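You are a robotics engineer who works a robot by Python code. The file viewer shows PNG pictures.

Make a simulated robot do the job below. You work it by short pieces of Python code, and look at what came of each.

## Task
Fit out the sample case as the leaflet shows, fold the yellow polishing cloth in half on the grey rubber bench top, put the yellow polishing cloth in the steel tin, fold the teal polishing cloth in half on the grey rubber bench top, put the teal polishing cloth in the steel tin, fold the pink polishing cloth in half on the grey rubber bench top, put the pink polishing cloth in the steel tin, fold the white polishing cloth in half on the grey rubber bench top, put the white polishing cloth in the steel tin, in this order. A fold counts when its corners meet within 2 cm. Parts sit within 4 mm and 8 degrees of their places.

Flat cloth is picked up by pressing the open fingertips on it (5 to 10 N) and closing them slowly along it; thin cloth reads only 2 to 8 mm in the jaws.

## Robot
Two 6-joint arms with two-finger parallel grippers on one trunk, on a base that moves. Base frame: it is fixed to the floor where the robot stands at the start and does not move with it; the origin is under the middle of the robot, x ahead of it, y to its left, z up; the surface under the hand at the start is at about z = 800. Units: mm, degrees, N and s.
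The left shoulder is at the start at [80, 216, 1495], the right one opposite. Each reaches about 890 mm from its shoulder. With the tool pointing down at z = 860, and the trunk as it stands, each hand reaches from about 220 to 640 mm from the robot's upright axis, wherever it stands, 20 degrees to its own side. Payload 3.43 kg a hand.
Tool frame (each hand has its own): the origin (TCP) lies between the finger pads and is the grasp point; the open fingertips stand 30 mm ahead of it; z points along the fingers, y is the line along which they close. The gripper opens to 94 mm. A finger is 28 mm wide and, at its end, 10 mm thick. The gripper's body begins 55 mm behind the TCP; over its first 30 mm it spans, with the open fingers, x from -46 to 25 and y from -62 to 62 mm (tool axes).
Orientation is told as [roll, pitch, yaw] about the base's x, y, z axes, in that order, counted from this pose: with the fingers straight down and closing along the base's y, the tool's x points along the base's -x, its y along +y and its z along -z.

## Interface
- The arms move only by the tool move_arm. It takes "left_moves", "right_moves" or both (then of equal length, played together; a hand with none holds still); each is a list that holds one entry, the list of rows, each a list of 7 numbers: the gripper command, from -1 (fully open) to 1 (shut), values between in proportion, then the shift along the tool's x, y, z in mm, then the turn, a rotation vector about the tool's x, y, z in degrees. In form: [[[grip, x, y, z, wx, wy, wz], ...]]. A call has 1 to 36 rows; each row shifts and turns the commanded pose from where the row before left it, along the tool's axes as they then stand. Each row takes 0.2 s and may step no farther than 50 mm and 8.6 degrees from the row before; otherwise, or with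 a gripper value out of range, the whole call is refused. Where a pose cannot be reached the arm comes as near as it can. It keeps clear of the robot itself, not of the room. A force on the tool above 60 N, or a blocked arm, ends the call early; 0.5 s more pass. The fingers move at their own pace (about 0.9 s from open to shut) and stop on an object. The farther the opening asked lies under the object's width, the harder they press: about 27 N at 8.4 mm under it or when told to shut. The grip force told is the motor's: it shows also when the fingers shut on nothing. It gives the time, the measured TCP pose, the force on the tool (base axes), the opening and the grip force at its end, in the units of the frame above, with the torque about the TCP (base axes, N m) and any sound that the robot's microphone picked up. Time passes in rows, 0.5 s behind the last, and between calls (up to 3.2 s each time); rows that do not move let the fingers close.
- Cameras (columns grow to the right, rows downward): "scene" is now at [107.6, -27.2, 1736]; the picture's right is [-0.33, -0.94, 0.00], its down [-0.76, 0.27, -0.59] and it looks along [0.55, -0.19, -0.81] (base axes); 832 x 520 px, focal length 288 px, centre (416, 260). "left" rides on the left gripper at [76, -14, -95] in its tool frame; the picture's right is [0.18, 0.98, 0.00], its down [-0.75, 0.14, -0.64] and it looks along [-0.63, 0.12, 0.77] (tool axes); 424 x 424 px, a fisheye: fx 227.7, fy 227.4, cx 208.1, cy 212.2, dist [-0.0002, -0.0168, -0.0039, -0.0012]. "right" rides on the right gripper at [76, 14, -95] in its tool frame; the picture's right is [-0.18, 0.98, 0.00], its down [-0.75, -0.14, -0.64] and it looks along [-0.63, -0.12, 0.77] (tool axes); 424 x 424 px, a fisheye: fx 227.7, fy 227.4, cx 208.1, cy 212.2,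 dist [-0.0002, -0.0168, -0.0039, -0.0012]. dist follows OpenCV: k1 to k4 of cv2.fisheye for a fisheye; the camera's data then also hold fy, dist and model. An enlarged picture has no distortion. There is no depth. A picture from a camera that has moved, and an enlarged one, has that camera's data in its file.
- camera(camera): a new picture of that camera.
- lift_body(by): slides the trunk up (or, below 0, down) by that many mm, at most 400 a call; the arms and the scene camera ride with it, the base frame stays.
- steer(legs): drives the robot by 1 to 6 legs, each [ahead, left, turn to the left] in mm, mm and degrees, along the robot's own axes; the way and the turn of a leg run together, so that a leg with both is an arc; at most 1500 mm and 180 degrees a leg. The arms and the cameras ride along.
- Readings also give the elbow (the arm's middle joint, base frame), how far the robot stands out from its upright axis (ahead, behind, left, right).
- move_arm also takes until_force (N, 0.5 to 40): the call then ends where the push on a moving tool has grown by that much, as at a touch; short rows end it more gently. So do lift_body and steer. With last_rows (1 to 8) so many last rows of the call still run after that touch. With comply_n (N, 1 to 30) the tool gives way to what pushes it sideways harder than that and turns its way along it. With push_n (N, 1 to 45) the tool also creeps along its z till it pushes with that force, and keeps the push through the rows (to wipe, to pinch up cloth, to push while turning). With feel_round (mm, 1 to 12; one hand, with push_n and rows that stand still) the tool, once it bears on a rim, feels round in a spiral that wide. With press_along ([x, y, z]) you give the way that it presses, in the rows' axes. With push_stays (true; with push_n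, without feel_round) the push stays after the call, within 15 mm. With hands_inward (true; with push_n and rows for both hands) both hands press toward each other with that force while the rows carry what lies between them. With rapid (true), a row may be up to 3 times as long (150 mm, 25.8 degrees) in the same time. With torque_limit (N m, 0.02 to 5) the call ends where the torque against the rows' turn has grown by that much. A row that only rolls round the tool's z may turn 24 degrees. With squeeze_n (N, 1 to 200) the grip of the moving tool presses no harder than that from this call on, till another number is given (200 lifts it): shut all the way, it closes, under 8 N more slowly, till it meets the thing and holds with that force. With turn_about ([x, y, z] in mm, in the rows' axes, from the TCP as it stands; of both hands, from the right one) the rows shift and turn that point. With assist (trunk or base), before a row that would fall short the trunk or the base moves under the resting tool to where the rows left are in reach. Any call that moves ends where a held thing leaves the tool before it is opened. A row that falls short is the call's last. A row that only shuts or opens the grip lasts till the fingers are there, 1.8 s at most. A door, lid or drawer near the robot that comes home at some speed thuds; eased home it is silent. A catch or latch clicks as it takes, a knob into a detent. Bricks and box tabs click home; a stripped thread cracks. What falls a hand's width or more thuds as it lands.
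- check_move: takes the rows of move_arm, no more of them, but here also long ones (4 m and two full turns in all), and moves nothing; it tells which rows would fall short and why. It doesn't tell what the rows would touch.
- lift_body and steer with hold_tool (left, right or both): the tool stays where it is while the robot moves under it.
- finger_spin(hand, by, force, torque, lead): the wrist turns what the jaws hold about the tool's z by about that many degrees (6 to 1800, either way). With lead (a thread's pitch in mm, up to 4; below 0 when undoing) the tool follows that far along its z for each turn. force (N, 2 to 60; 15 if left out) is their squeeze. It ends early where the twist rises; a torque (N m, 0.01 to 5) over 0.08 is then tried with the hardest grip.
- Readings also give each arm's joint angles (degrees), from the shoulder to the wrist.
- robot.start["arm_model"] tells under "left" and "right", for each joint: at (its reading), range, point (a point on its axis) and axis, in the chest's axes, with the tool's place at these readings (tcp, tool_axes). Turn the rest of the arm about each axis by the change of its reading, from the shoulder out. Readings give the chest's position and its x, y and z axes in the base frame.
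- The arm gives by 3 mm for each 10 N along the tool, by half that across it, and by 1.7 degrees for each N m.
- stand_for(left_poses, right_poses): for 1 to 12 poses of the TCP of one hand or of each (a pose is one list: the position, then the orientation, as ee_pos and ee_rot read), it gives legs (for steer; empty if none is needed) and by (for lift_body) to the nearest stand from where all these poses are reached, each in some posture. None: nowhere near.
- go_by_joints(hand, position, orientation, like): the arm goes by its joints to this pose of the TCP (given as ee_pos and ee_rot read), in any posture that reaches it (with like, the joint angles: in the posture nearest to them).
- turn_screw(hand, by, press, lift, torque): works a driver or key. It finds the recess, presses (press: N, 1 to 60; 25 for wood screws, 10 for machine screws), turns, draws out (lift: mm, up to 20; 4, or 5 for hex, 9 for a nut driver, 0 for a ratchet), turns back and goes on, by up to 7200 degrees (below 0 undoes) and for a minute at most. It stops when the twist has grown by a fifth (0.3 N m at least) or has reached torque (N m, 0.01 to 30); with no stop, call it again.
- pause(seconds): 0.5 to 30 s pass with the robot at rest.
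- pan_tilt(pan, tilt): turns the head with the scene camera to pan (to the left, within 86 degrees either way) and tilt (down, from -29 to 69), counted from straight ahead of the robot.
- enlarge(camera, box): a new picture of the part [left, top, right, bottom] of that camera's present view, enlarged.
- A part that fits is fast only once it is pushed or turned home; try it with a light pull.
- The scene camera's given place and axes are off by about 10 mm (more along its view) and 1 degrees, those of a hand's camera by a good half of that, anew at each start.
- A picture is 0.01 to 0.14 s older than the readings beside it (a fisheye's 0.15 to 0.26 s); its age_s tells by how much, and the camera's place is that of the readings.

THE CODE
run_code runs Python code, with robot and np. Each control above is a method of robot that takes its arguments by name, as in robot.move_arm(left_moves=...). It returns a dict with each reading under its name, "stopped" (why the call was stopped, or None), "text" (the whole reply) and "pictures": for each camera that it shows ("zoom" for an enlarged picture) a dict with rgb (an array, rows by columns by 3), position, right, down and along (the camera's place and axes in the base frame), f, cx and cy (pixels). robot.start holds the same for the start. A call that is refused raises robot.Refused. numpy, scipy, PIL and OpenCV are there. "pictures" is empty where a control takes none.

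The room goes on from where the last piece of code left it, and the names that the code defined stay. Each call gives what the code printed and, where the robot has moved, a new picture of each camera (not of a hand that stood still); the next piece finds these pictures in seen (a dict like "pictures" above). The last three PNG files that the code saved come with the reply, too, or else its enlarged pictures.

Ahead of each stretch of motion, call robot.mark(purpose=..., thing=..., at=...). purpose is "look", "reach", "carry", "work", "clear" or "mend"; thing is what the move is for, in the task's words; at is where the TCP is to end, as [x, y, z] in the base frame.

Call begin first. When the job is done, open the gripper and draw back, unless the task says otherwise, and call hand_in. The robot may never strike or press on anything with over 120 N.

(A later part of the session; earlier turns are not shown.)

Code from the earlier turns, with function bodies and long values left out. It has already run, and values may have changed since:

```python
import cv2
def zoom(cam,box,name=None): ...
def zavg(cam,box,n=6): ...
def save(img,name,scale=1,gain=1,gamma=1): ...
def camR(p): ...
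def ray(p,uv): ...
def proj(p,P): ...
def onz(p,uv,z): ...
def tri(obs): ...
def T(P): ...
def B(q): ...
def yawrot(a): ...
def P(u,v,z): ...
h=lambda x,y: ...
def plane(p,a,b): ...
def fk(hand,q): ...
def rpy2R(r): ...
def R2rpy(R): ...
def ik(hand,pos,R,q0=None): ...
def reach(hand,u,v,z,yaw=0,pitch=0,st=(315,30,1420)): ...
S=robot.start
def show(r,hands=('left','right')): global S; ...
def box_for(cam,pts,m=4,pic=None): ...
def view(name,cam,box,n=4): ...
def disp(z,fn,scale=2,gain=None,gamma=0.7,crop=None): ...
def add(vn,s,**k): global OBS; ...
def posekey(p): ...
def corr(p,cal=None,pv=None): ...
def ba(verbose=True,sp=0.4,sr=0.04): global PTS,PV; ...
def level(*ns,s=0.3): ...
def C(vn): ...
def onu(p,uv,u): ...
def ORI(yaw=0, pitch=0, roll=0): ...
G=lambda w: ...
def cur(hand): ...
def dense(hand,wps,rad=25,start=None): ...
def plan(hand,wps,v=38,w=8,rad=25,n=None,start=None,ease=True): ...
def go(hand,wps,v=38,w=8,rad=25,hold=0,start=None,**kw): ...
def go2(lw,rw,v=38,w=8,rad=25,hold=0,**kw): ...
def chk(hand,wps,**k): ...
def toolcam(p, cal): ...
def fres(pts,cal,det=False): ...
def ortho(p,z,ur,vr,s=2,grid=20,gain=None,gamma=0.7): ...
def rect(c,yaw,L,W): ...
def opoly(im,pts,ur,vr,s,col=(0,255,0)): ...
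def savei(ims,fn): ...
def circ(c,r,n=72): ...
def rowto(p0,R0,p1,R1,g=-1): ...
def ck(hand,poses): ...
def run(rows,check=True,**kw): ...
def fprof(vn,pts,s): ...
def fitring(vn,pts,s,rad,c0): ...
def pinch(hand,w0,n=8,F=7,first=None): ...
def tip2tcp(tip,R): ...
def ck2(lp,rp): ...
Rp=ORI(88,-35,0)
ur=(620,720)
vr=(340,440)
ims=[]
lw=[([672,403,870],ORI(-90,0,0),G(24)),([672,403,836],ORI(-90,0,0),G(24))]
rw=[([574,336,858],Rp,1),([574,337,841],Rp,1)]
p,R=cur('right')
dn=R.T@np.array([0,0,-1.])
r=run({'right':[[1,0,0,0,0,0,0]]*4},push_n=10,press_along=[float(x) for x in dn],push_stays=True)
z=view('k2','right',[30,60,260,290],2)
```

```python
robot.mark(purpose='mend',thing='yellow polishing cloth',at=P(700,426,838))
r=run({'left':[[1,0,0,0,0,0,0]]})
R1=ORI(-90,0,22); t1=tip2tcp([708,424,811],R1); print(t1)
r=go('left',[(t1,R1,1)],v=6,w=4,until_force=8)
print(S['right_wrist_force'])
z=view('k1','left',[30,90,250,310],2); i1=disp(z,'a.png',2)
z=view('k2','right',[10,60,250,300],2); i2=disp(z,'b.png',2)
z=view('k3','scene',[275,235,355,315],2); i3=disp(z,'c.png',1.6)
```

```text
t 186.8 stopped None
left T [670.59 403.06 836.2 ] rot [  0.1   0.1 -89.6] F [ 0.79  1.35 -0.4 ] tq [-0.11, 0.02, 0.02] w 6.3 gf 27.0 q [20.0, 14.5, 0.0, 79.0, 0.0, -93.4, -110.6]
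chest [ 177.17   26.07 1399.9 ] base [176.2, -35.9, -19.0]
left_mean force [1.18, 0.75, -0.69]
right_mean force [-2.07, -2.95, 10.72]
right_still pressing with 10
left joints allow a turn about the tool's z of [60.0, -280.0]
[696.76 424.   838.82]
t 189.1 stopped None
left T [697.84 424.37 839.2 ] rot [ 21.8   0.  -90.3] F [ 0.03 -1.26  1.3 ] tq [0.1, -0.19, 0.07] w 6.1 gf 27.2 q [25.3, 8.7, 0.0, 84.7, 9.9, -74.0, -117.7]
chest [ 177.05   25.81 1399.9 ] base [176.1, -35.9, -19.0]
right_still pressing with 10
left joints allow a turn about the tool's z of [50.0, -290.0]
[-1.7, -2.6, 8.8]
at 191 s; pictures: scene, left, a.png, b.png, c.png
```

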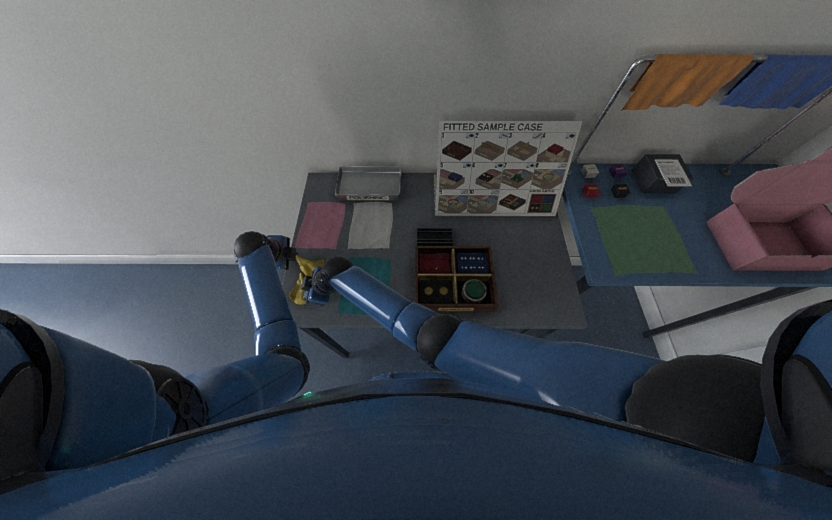

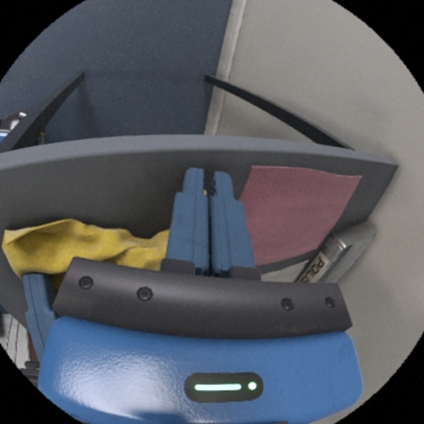

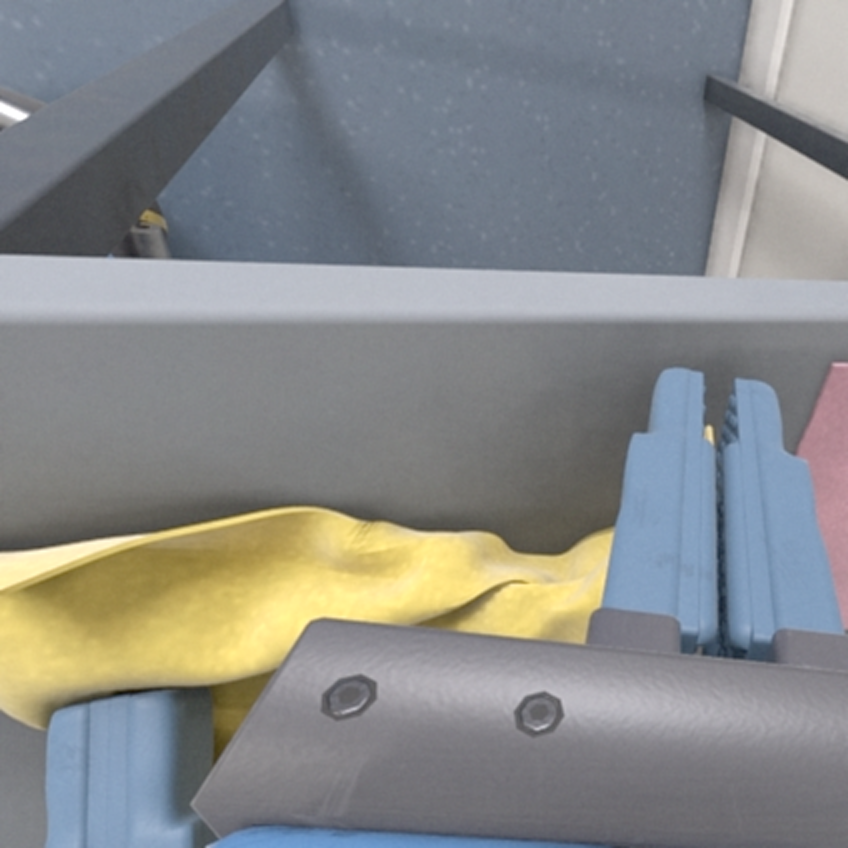

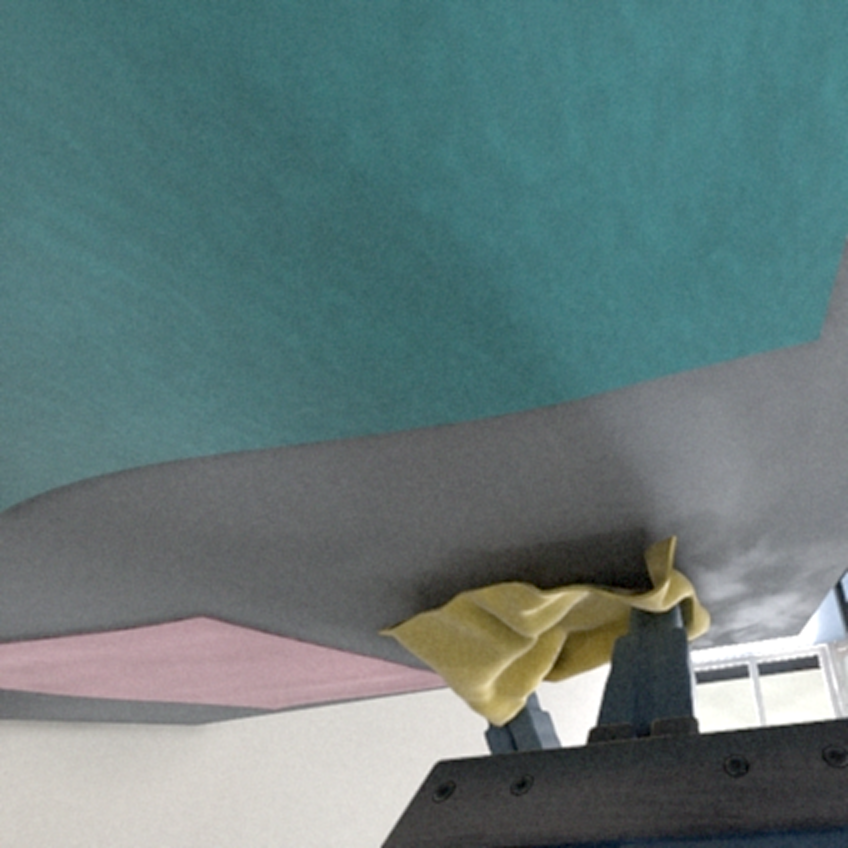

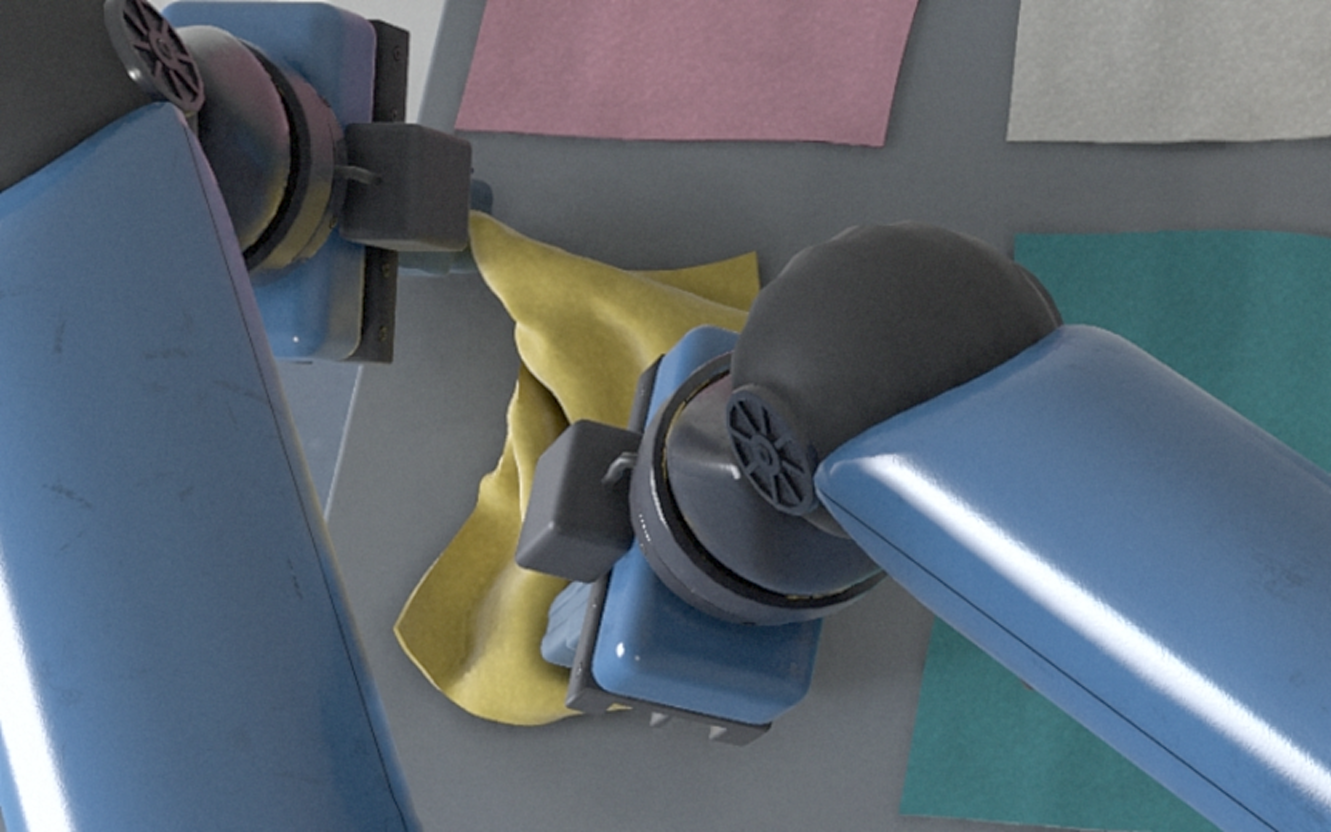

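```python
robot.mark(purpose='mend',thing='yellow polishing cloth',at=P(718,438,836))
R1=ORI(-90,0,32); t1=tip2tcp([735,438,813],R1); print(t1)
r=go('left',[(t1,R1,1)],v=3,w=2,until_force=5)
print(S['right_wrist_force'])
z=view('k1','left',[0,130,240,330],2); i1=disp(z,'a.png',2)
z=view('k2','right',[30,90,250,270],2); i2=disp(z,'b.png',2)
z=view('k3','scene',[275,235,355,315],2); i3=disp(z,'c.png',1.6)
```

```text
[719.1  438.   838.44]
t 194.2 stopped None
left T [719.14 438.08 838.2 ] rot [ 32.1   0.5 -89.9] F [-1.67 -1.25 -1.4 ] tq [-0.01, -0.28, -0.07] w 1.8 gf 27.1 q [27.5, 8.2, 0.0, 82.2, 16.1, -62.3, -122.5]
chest [ 176.8    25.61 1399.9 ] base [176.1, -35.9, -19.0]
right_still pressing with 10
left joints allow a turn about the tool's z of [50.0, -290.0]
[-1.7, -2.8, 10.6]
at 194 s; pictures: scene, left, a.png, b.png, c.png
```

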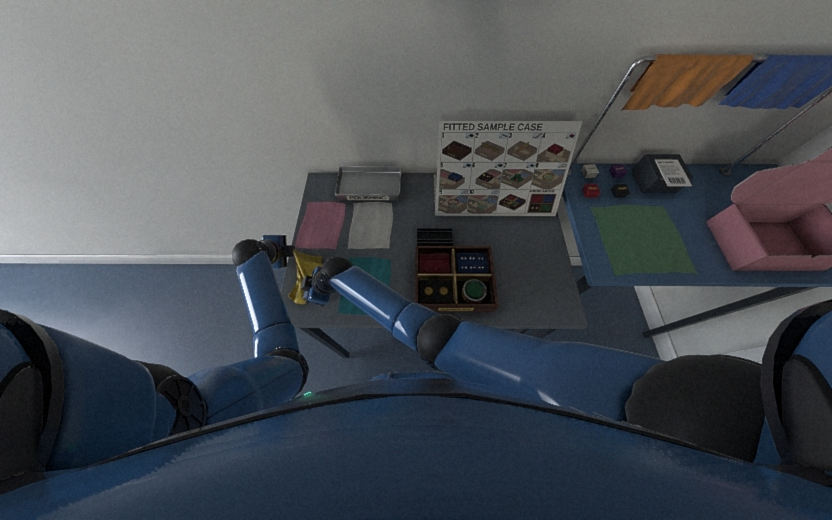

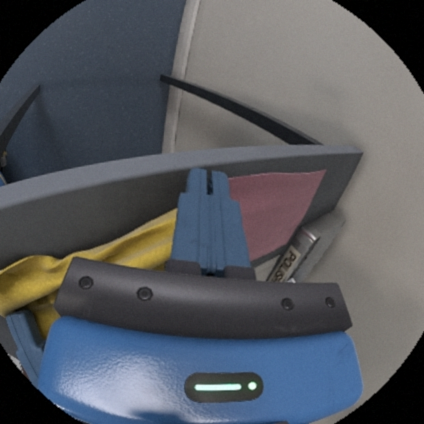

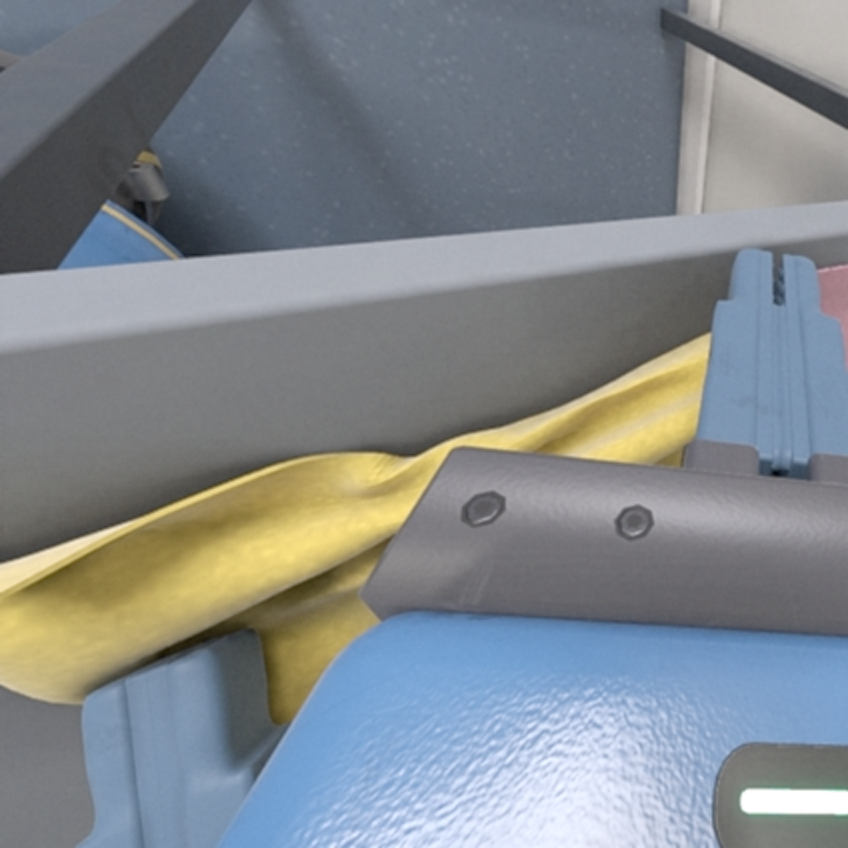

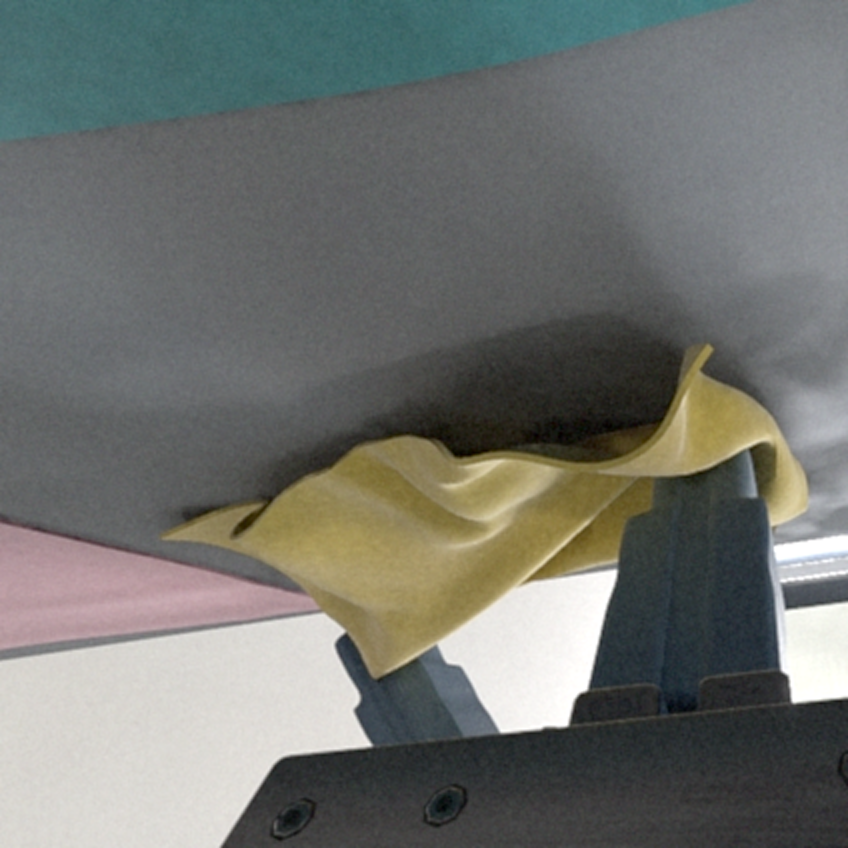

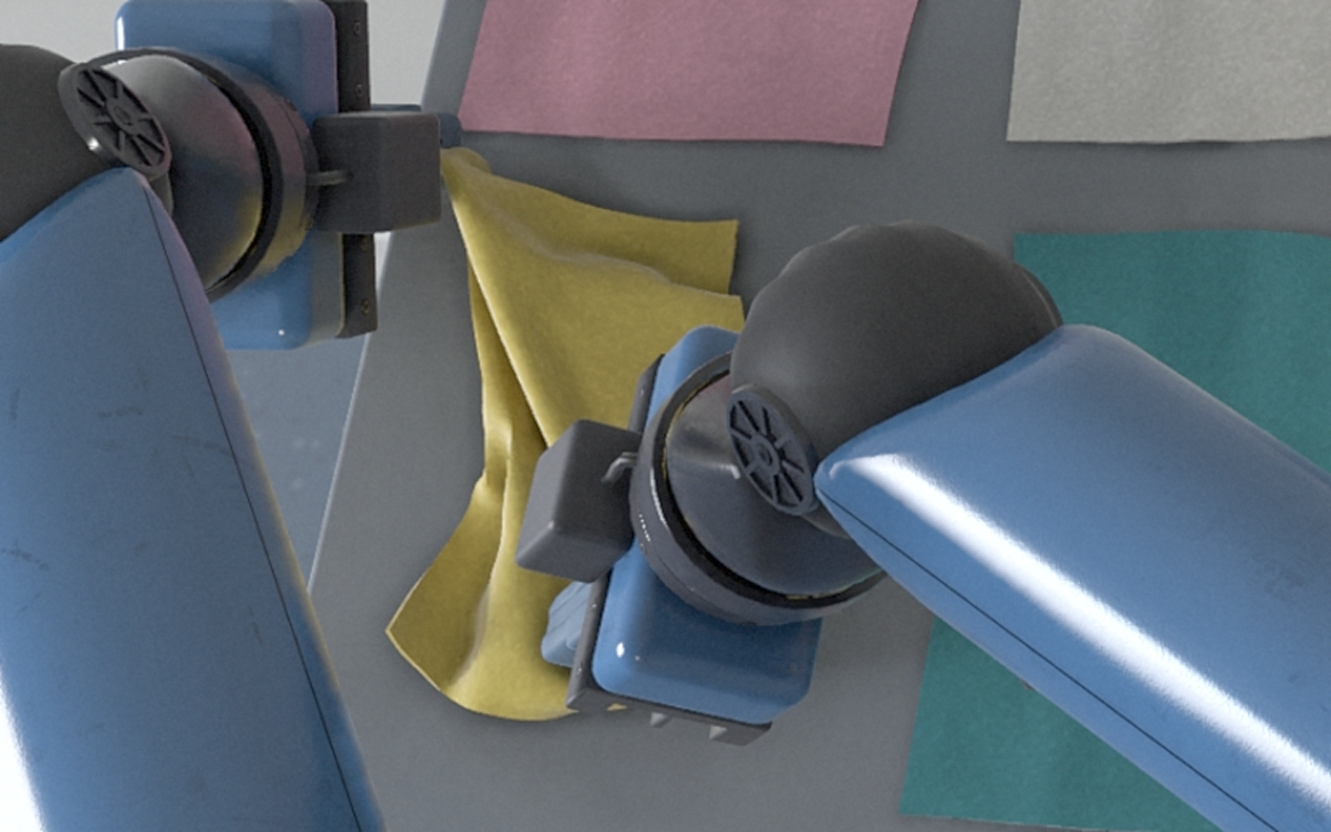

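```python
robot.mark(purpose='mend',thing='yellow polishing cloth',at=P(715,385,895))
rows=plan('left',[([717,440,841],ORI(-90,0,30),G(22))],v=10)+[[G(22),0,0,0,0,0,0]]
r=run({'left':rows})
r=go('left',[([716,442,875],ORI(-90,0,15),G(26)),([712,392,895],ORI(-90,0,0),G(30))],v=25,rad=20,hold=1)
z=view('k1','left',[20,70,260,310],2); i1=disp(z,'a.png',2)
z=view('k2','right',[30,90,250,270],2); i2=disp(z,'b.png',2)
z=view('k3','scene',[275,235,355,315],2); i3=disp(z,'c.png',1.6)
```

```text
t 195.1 stopped None
left T [717.52 440.47 840.7 ] rot [ 30.2  -0.4 -89.9] F [-1.32 -0.16  0.6 ] tq [0.2, -0.09, 0.05] w 21.8 gf 0.1 q [27.9, 9.1, 0.0, 82.1, 15.8, -65.2, -122.0]
chest [ 176.86   25.74 1400.  ] base [176.2, -35.9, -19.0]
right_still pressing with 10
left joints allow a turn about the tool's z of [50.0, -290.0]
t 197.0 stopped None
left T [712.09 391.35 895.2 ] rot [ -0.5   0.3 -90.2] F [1.42 0.2  0.2 ] tq [0.06, 0.1, -0.14] w 30.8 gf 0.1 q [16.8, 21.0, 0.0, 80.1, -0.4, -101.5, -108.1]
chest [ 176.99   25.68 1400.  ] base [176.1, -35.9, -19.0]
right_still pressing with 10
left joints allow a turn about the tool's z of [60.0, -280.0]
at 197 s; pictures: scene, left, a.png, b.png, c.png
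```

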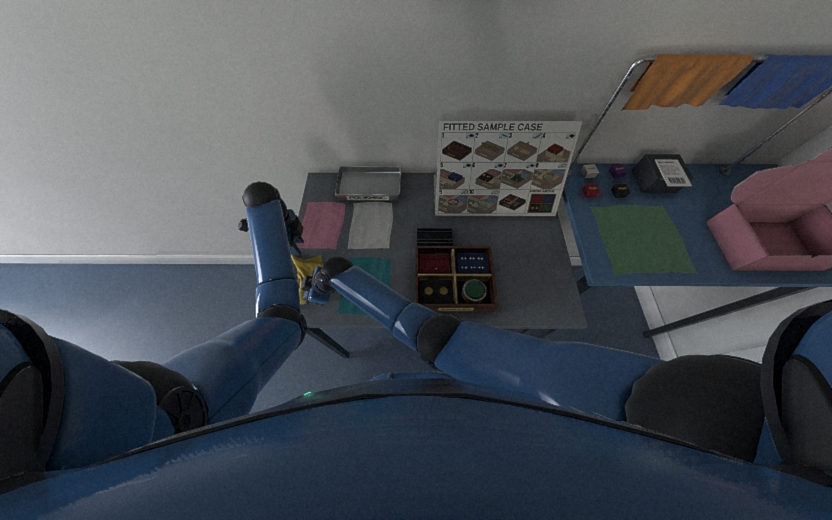

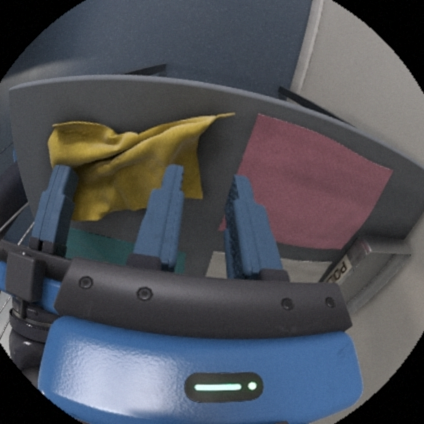

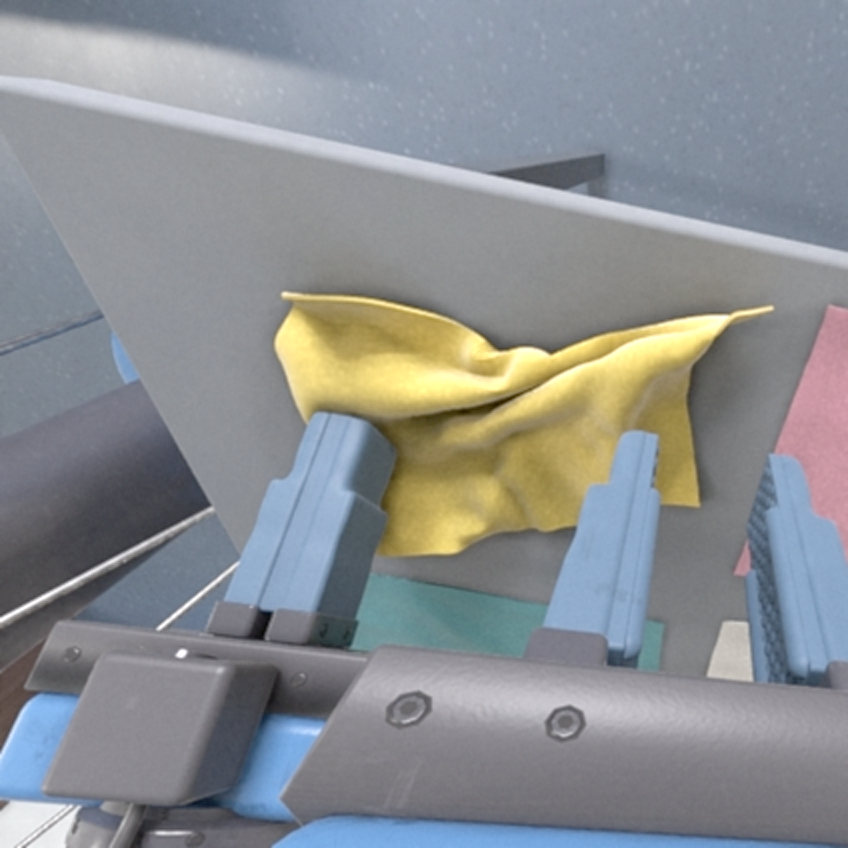

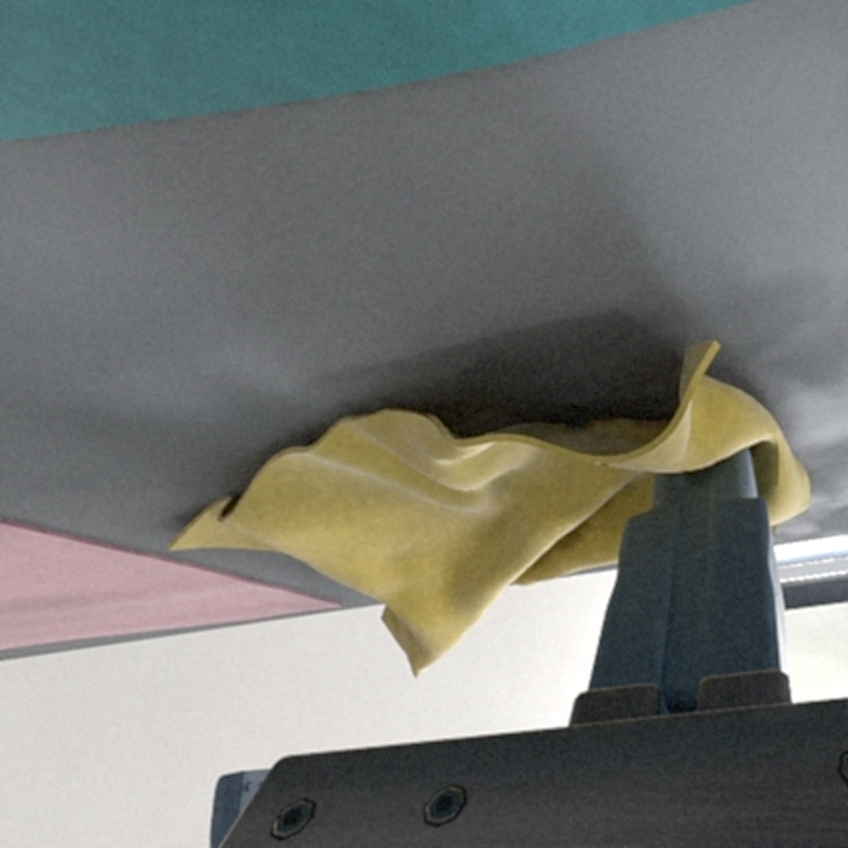

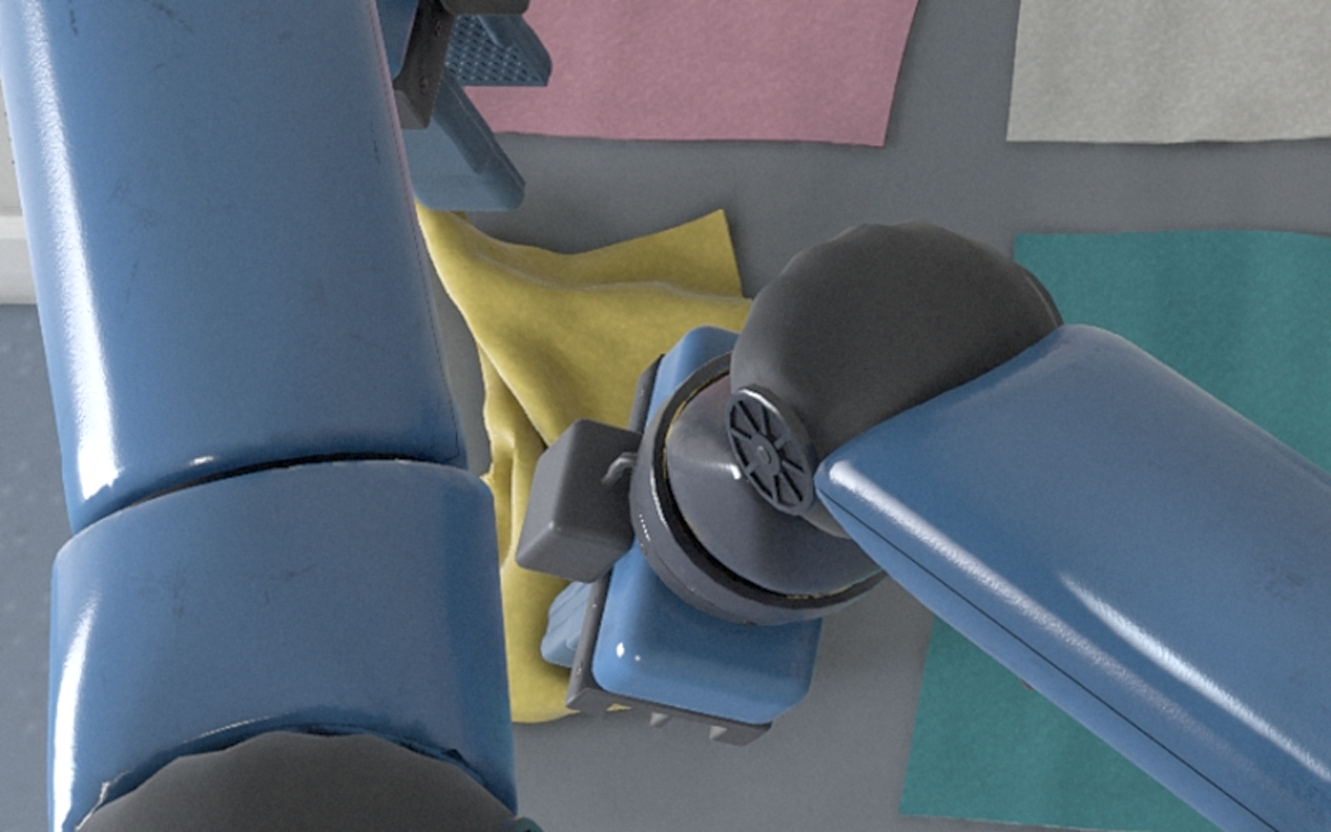

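```python
robot.mark(purpose='mend',thing='yellow polishing cloth',at=P(570,170,925))
rw=[([574,330,862],Rp,1),([574,290,900],Rp,1),([570,170,925],ORI(80,-30,0),1)]
lw=[([700,385,905],ORI(-90,0,0),None),([670,372,918],ORI(-90,0,0),G(8))]
r=go2(lw,rw,v=30,rad=25,hold=1)
z=view('m1','left',[60,70,270,260],3); i1=disp(z,'a.png',2)
z=view('m2','right',[70,110,230,250],3); i2=disp(z,'b.png',2)
z=view('m3','scene',[285,248,345,308],3); i3=disp(z,'c.png',1.6)
```

```text
t 200.3 stopped None
left T [669.28 372.15 917.8 ] rot [  0.2  -0.1 -89.8] F [ 0.62 -0.52 -0.1 ] tq [0.1, -0.26, -0.05] w 8.3 gf 0.0 q [16.4, 13.6, 0.0, 95.1, 0.2, -108.5, -107.0]
right T [568.58 169.91 920.4 ] rot [ -0.2 -29.7  80.1] F [ 1.25 -0.5  -0.8 ] tq [0.08, 0.45, 0.01] w 0.0 gf 4.4 q [-40.8, 5.6, 0.0, 101.1, 17.9, -82.9, -36.8]
chest [ 178.04   26.6  1399.9 ] base [176.1, -35.9, -19.0]
left joints allow a turn about the tool's z of [60.0, -280.0]
right joints allow a turn about the tool's z of [200.0, -130.0]
at 200 s; pictures: scene, right, left, a.png, b.png, c.png
```

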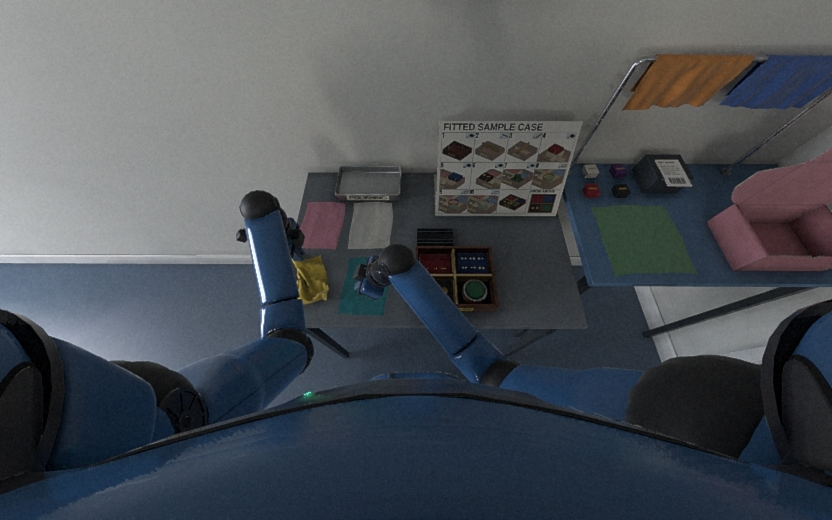

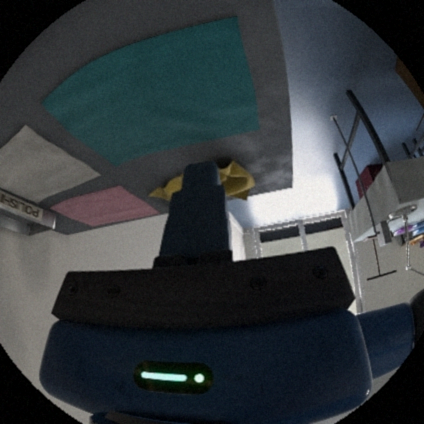

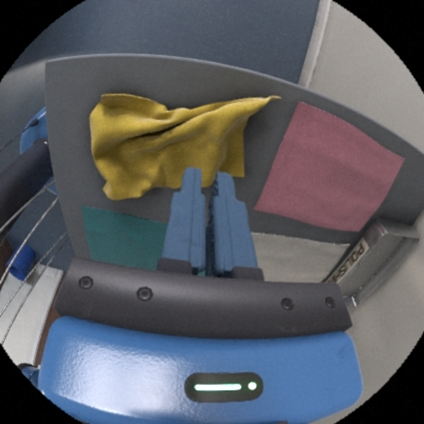

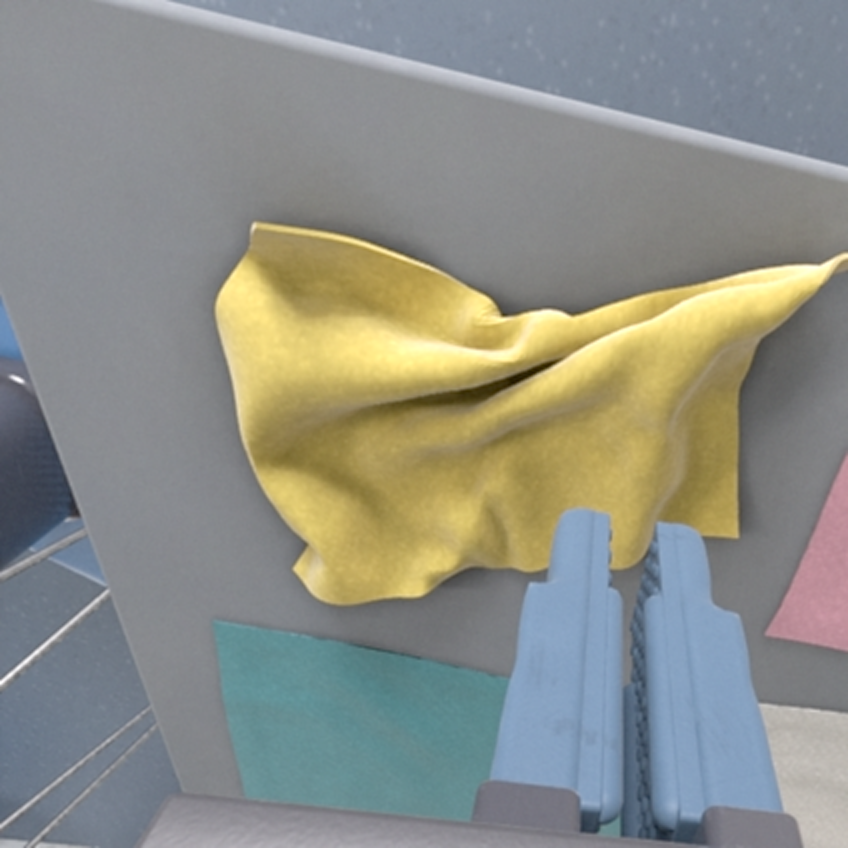

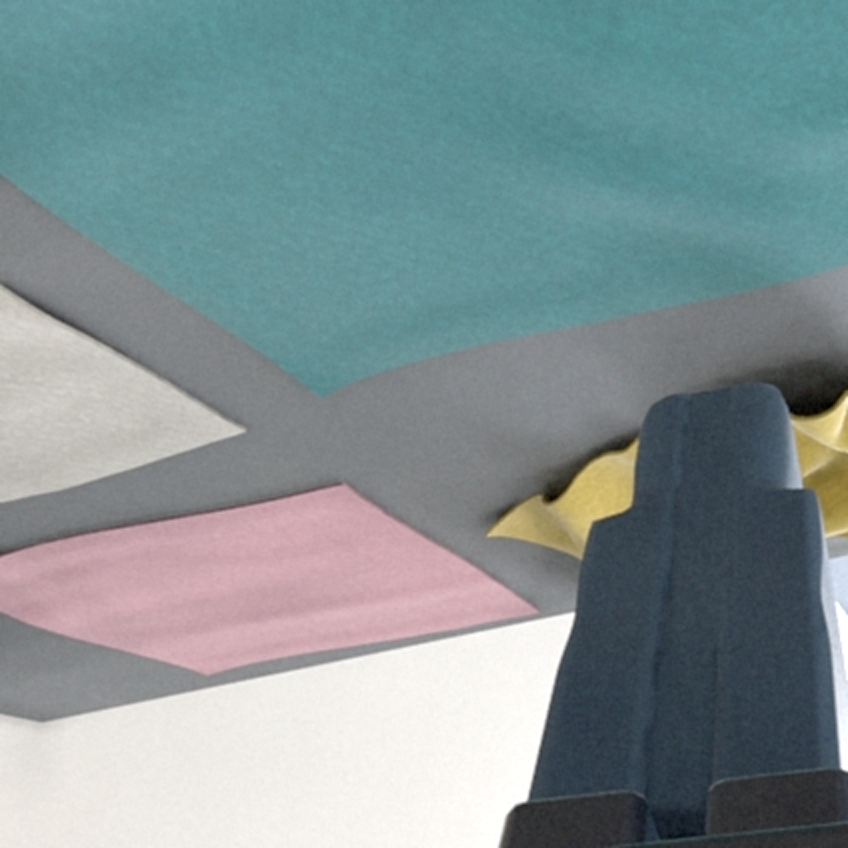

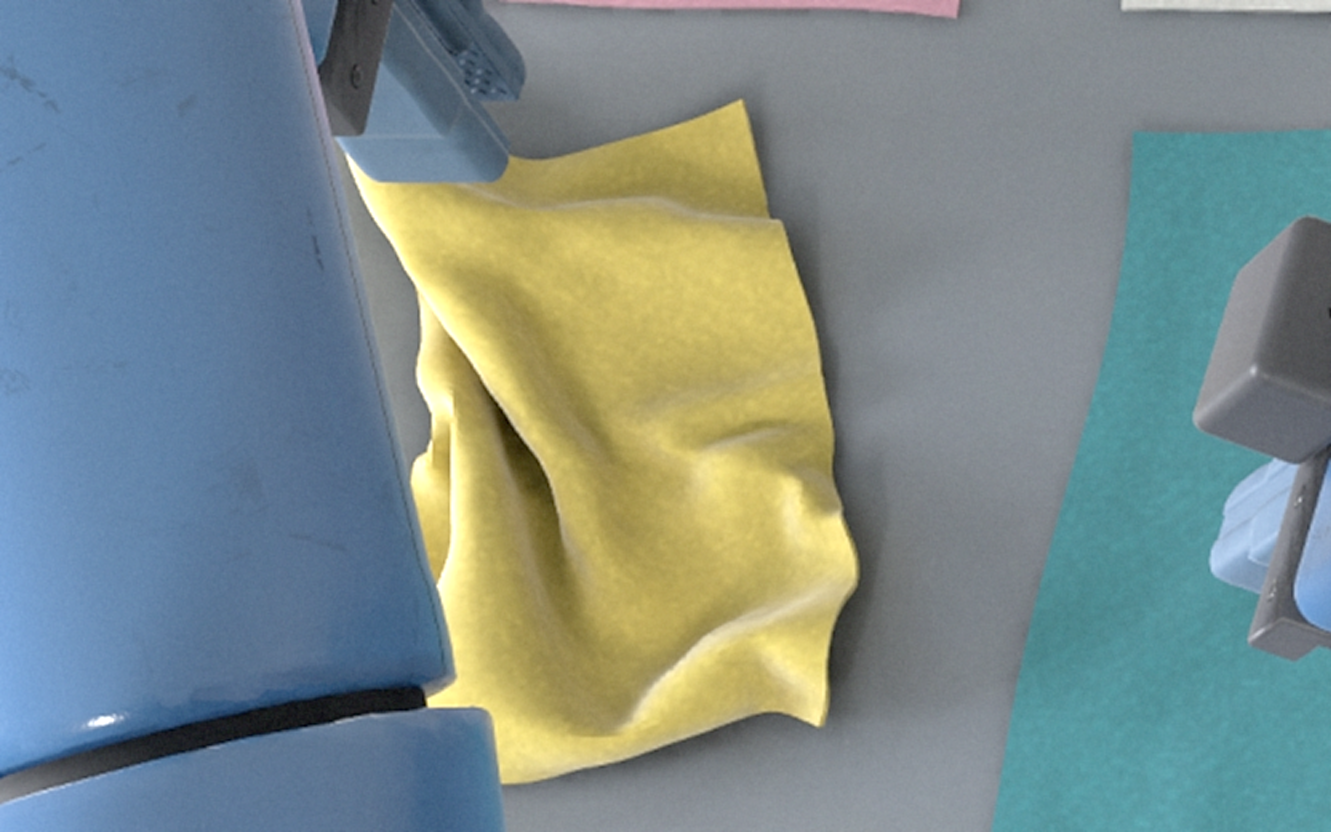

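```python
from scipy import ndimage as ndi
def orthof(p,z,ur,vr,s):
    us=ur[1]-(np.arange(int((ur[1]-ur[0])*s))+0.5)/s; vs=vr[1]-(np.arange(int((vr[1]-vr[0])*s))+0.5)/s
    vv,uu=np.meshgrid(vs,us); zz=np.full_like(uu,z) if np.isscalar(z) else z
    uv=proj(p,B(np.stack([uu,vv,zz],-1))).astype(np.float32)
    return cv2.remap(np.asarray(p['rgb'],np.float32),uv[...,0]-0.5,uv[...,1]-0.5,cv2.INTER_LINEAR)
def hmap(n1,n2,ur,vr,s=2,zs=np.arange(798,846,1.),sg=3.0,hp=2.5):
    c1,c2=C(n1),C(n2); sc=[]
    def f(im):
        g=np.log(im[...,:2].mean(-1)+3); g=ndi.gaussian_filter(g,0.7); h=g-ndi.gaussian_filter(g,hp*s); return np.clip(h,-0.05,0.05)
    for z in zs:
        a=f(orthof(c1,z,ur,vr,s)); b=f(orthof(c2,z,ur,vr,s)); g=lambda x: ndi.gaussian_filter(x,sg*s)
        sc.append(g(a*b)/np.sqrt(g(a*a)*g(b*b)+1e-12))
    sc=ndi.gaussian_filter1d(np.array(sc),0.8,axis=0)
    return zs[sc.argmax(0)],sc.max(0)
def hshow(H,Q,base,ur,vr,s,thr=0.35):
    col=cv2.applyColorMap(np.clip((H-800)/40*255,0,255).astype(np.uint8),cv2.COLORMAP_JET)[...,::-1]
    out=np.where((Q>thr)[...,None],col,base//2)
    k=3.5/s; out=cv2.resize(out.astype(np.uint8),None,fx=k,fy=k,interpolation=cv2.INTER_NEAREST)
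    for u in range(int(np.ceil(ur[0]/20))*20+20,ur[1],20):
        for v in range(int(np.ceil(vr[0]/20))*20+20,vr[1],20):
            i,j=int((ur[1]-u)*s),int((vr[1]-v)*s)
            if Q[i,j]>thr: cv2.putText(out,str(int(H[i,j]-801)),(int(j*k)-6,int(i*k)+4),0,0.45,(255,255,255),1)
    return out
z=view('m1','left',[70,60,300,260],4)
ur=(520,760);vr=(270,450)
H,Q=hmap('m1','m3',ur,vr)
base=ortho(C('m1'),810,ur,vr,2)
savei([ortho(C('m3'),810,ur,vr,3.5),ortho(C('m1'),810,ur,vr,3.5),hshow(H,Q,base,ur,vr,2)],'a.png')
```

```text
at 200 s; pictures: a.png
```

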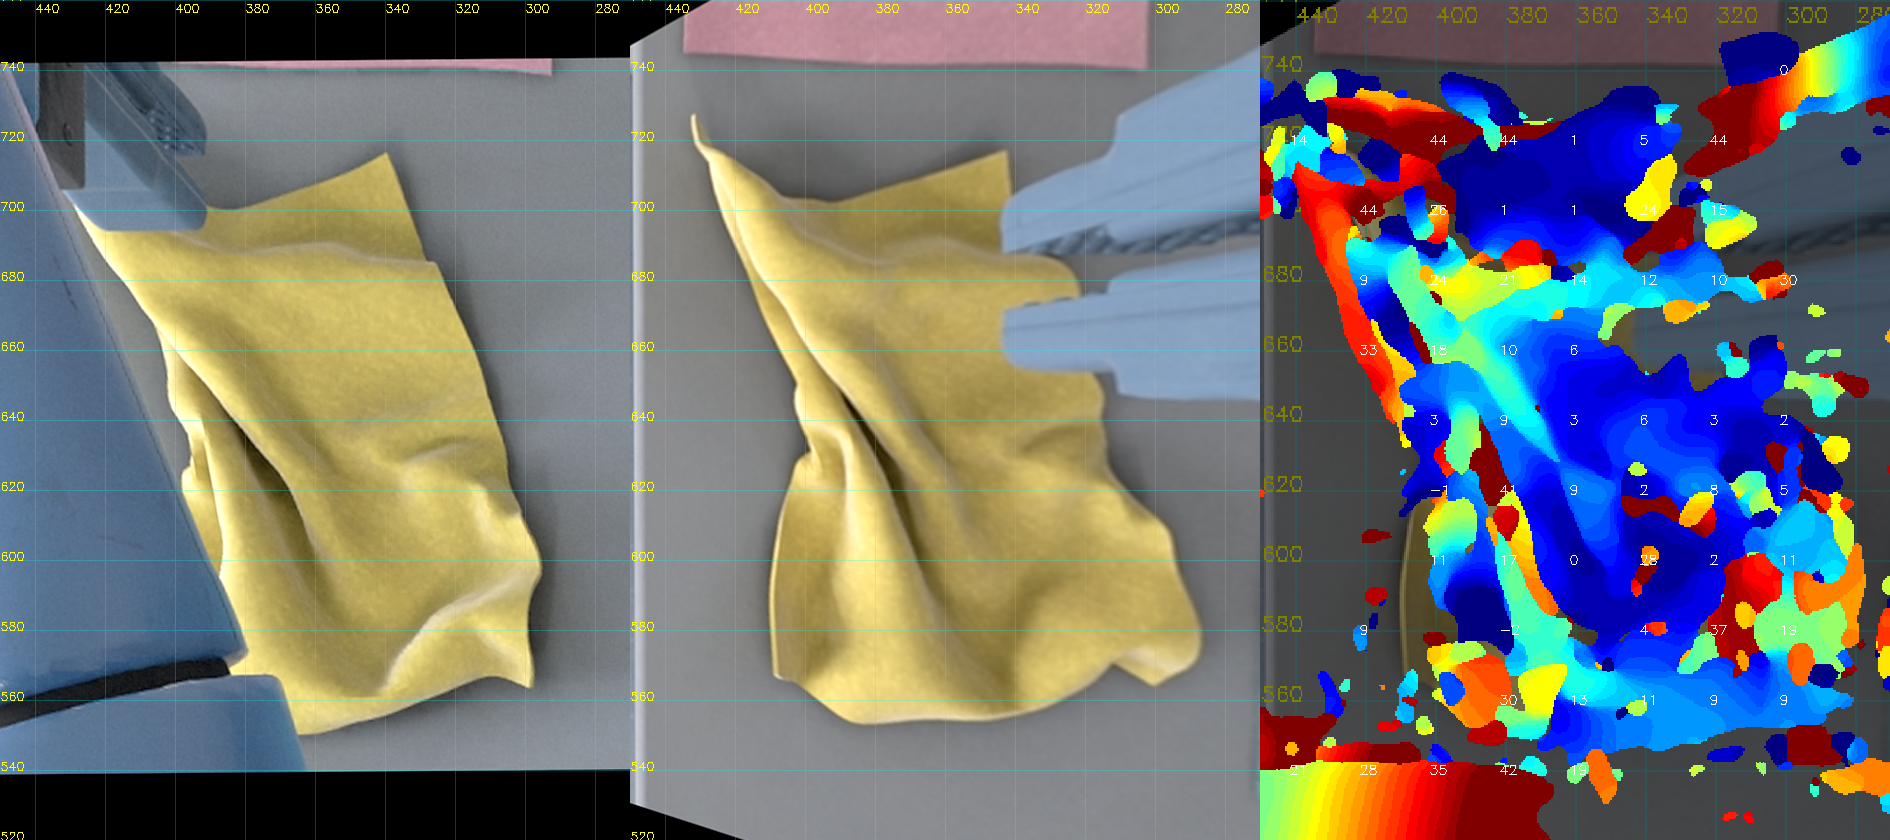

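```python
def spread(hand,w0,w1,shift=0,n=8,F=6):
    # shift: travel of the TCP along tool y while the fingers open
    rows=[[G(w0),0,0,0,0,0,0]]*3+[[G(w0+(w1-w0)*(i+1)/n),0,shift/n,0,0,0,0] for i in range(n)]+[[G(w1),0,0,0,0,0,0]]
    return run({hand:rows},push_n=F)
Rs=ORI(8,0,0); print(T(Rs[:,1]*100+B([0,0,0]))-T(B([0,0,0])))
robot.mark(purpose='mend',thing='yellow polishing cloth',at=P(597,369,833))
r=go('left',[([600,369,885],Rs,G(47)),([597,369,862],Rs,G(47)),([597,369,837],Rs,G(47))],v=26,w=8.4,rad=12)
z=view('n1','left',[90,60,330,300],2); i1=disp(z,'a.png',2)
z=view('n3','scene',[285,248,345,308],2); i3=disp(z,'c.png',1.6)
```

```text
[-13.92  99.03   0.  ]
t 203.6 stopped None
left T [596.57 368.99 836.8 ] rot [0.  0.1 7.8] F [ 2.54 -0.25  0.2 ] tq [0.11, 0.21, -0.04] w 45.3 gf 0.0 q [19.2, 1.3, 0.0, 96.0, 0.0, -97.4, -12.3]
chest [ 178.29   26.79 1399.9 ] base [176.2, -35.9, -19.0]
left joints allow a turn about the tool's z of [160.0, -180.0]
at 204 s; pictures: scene, left, a.png, c.png
```

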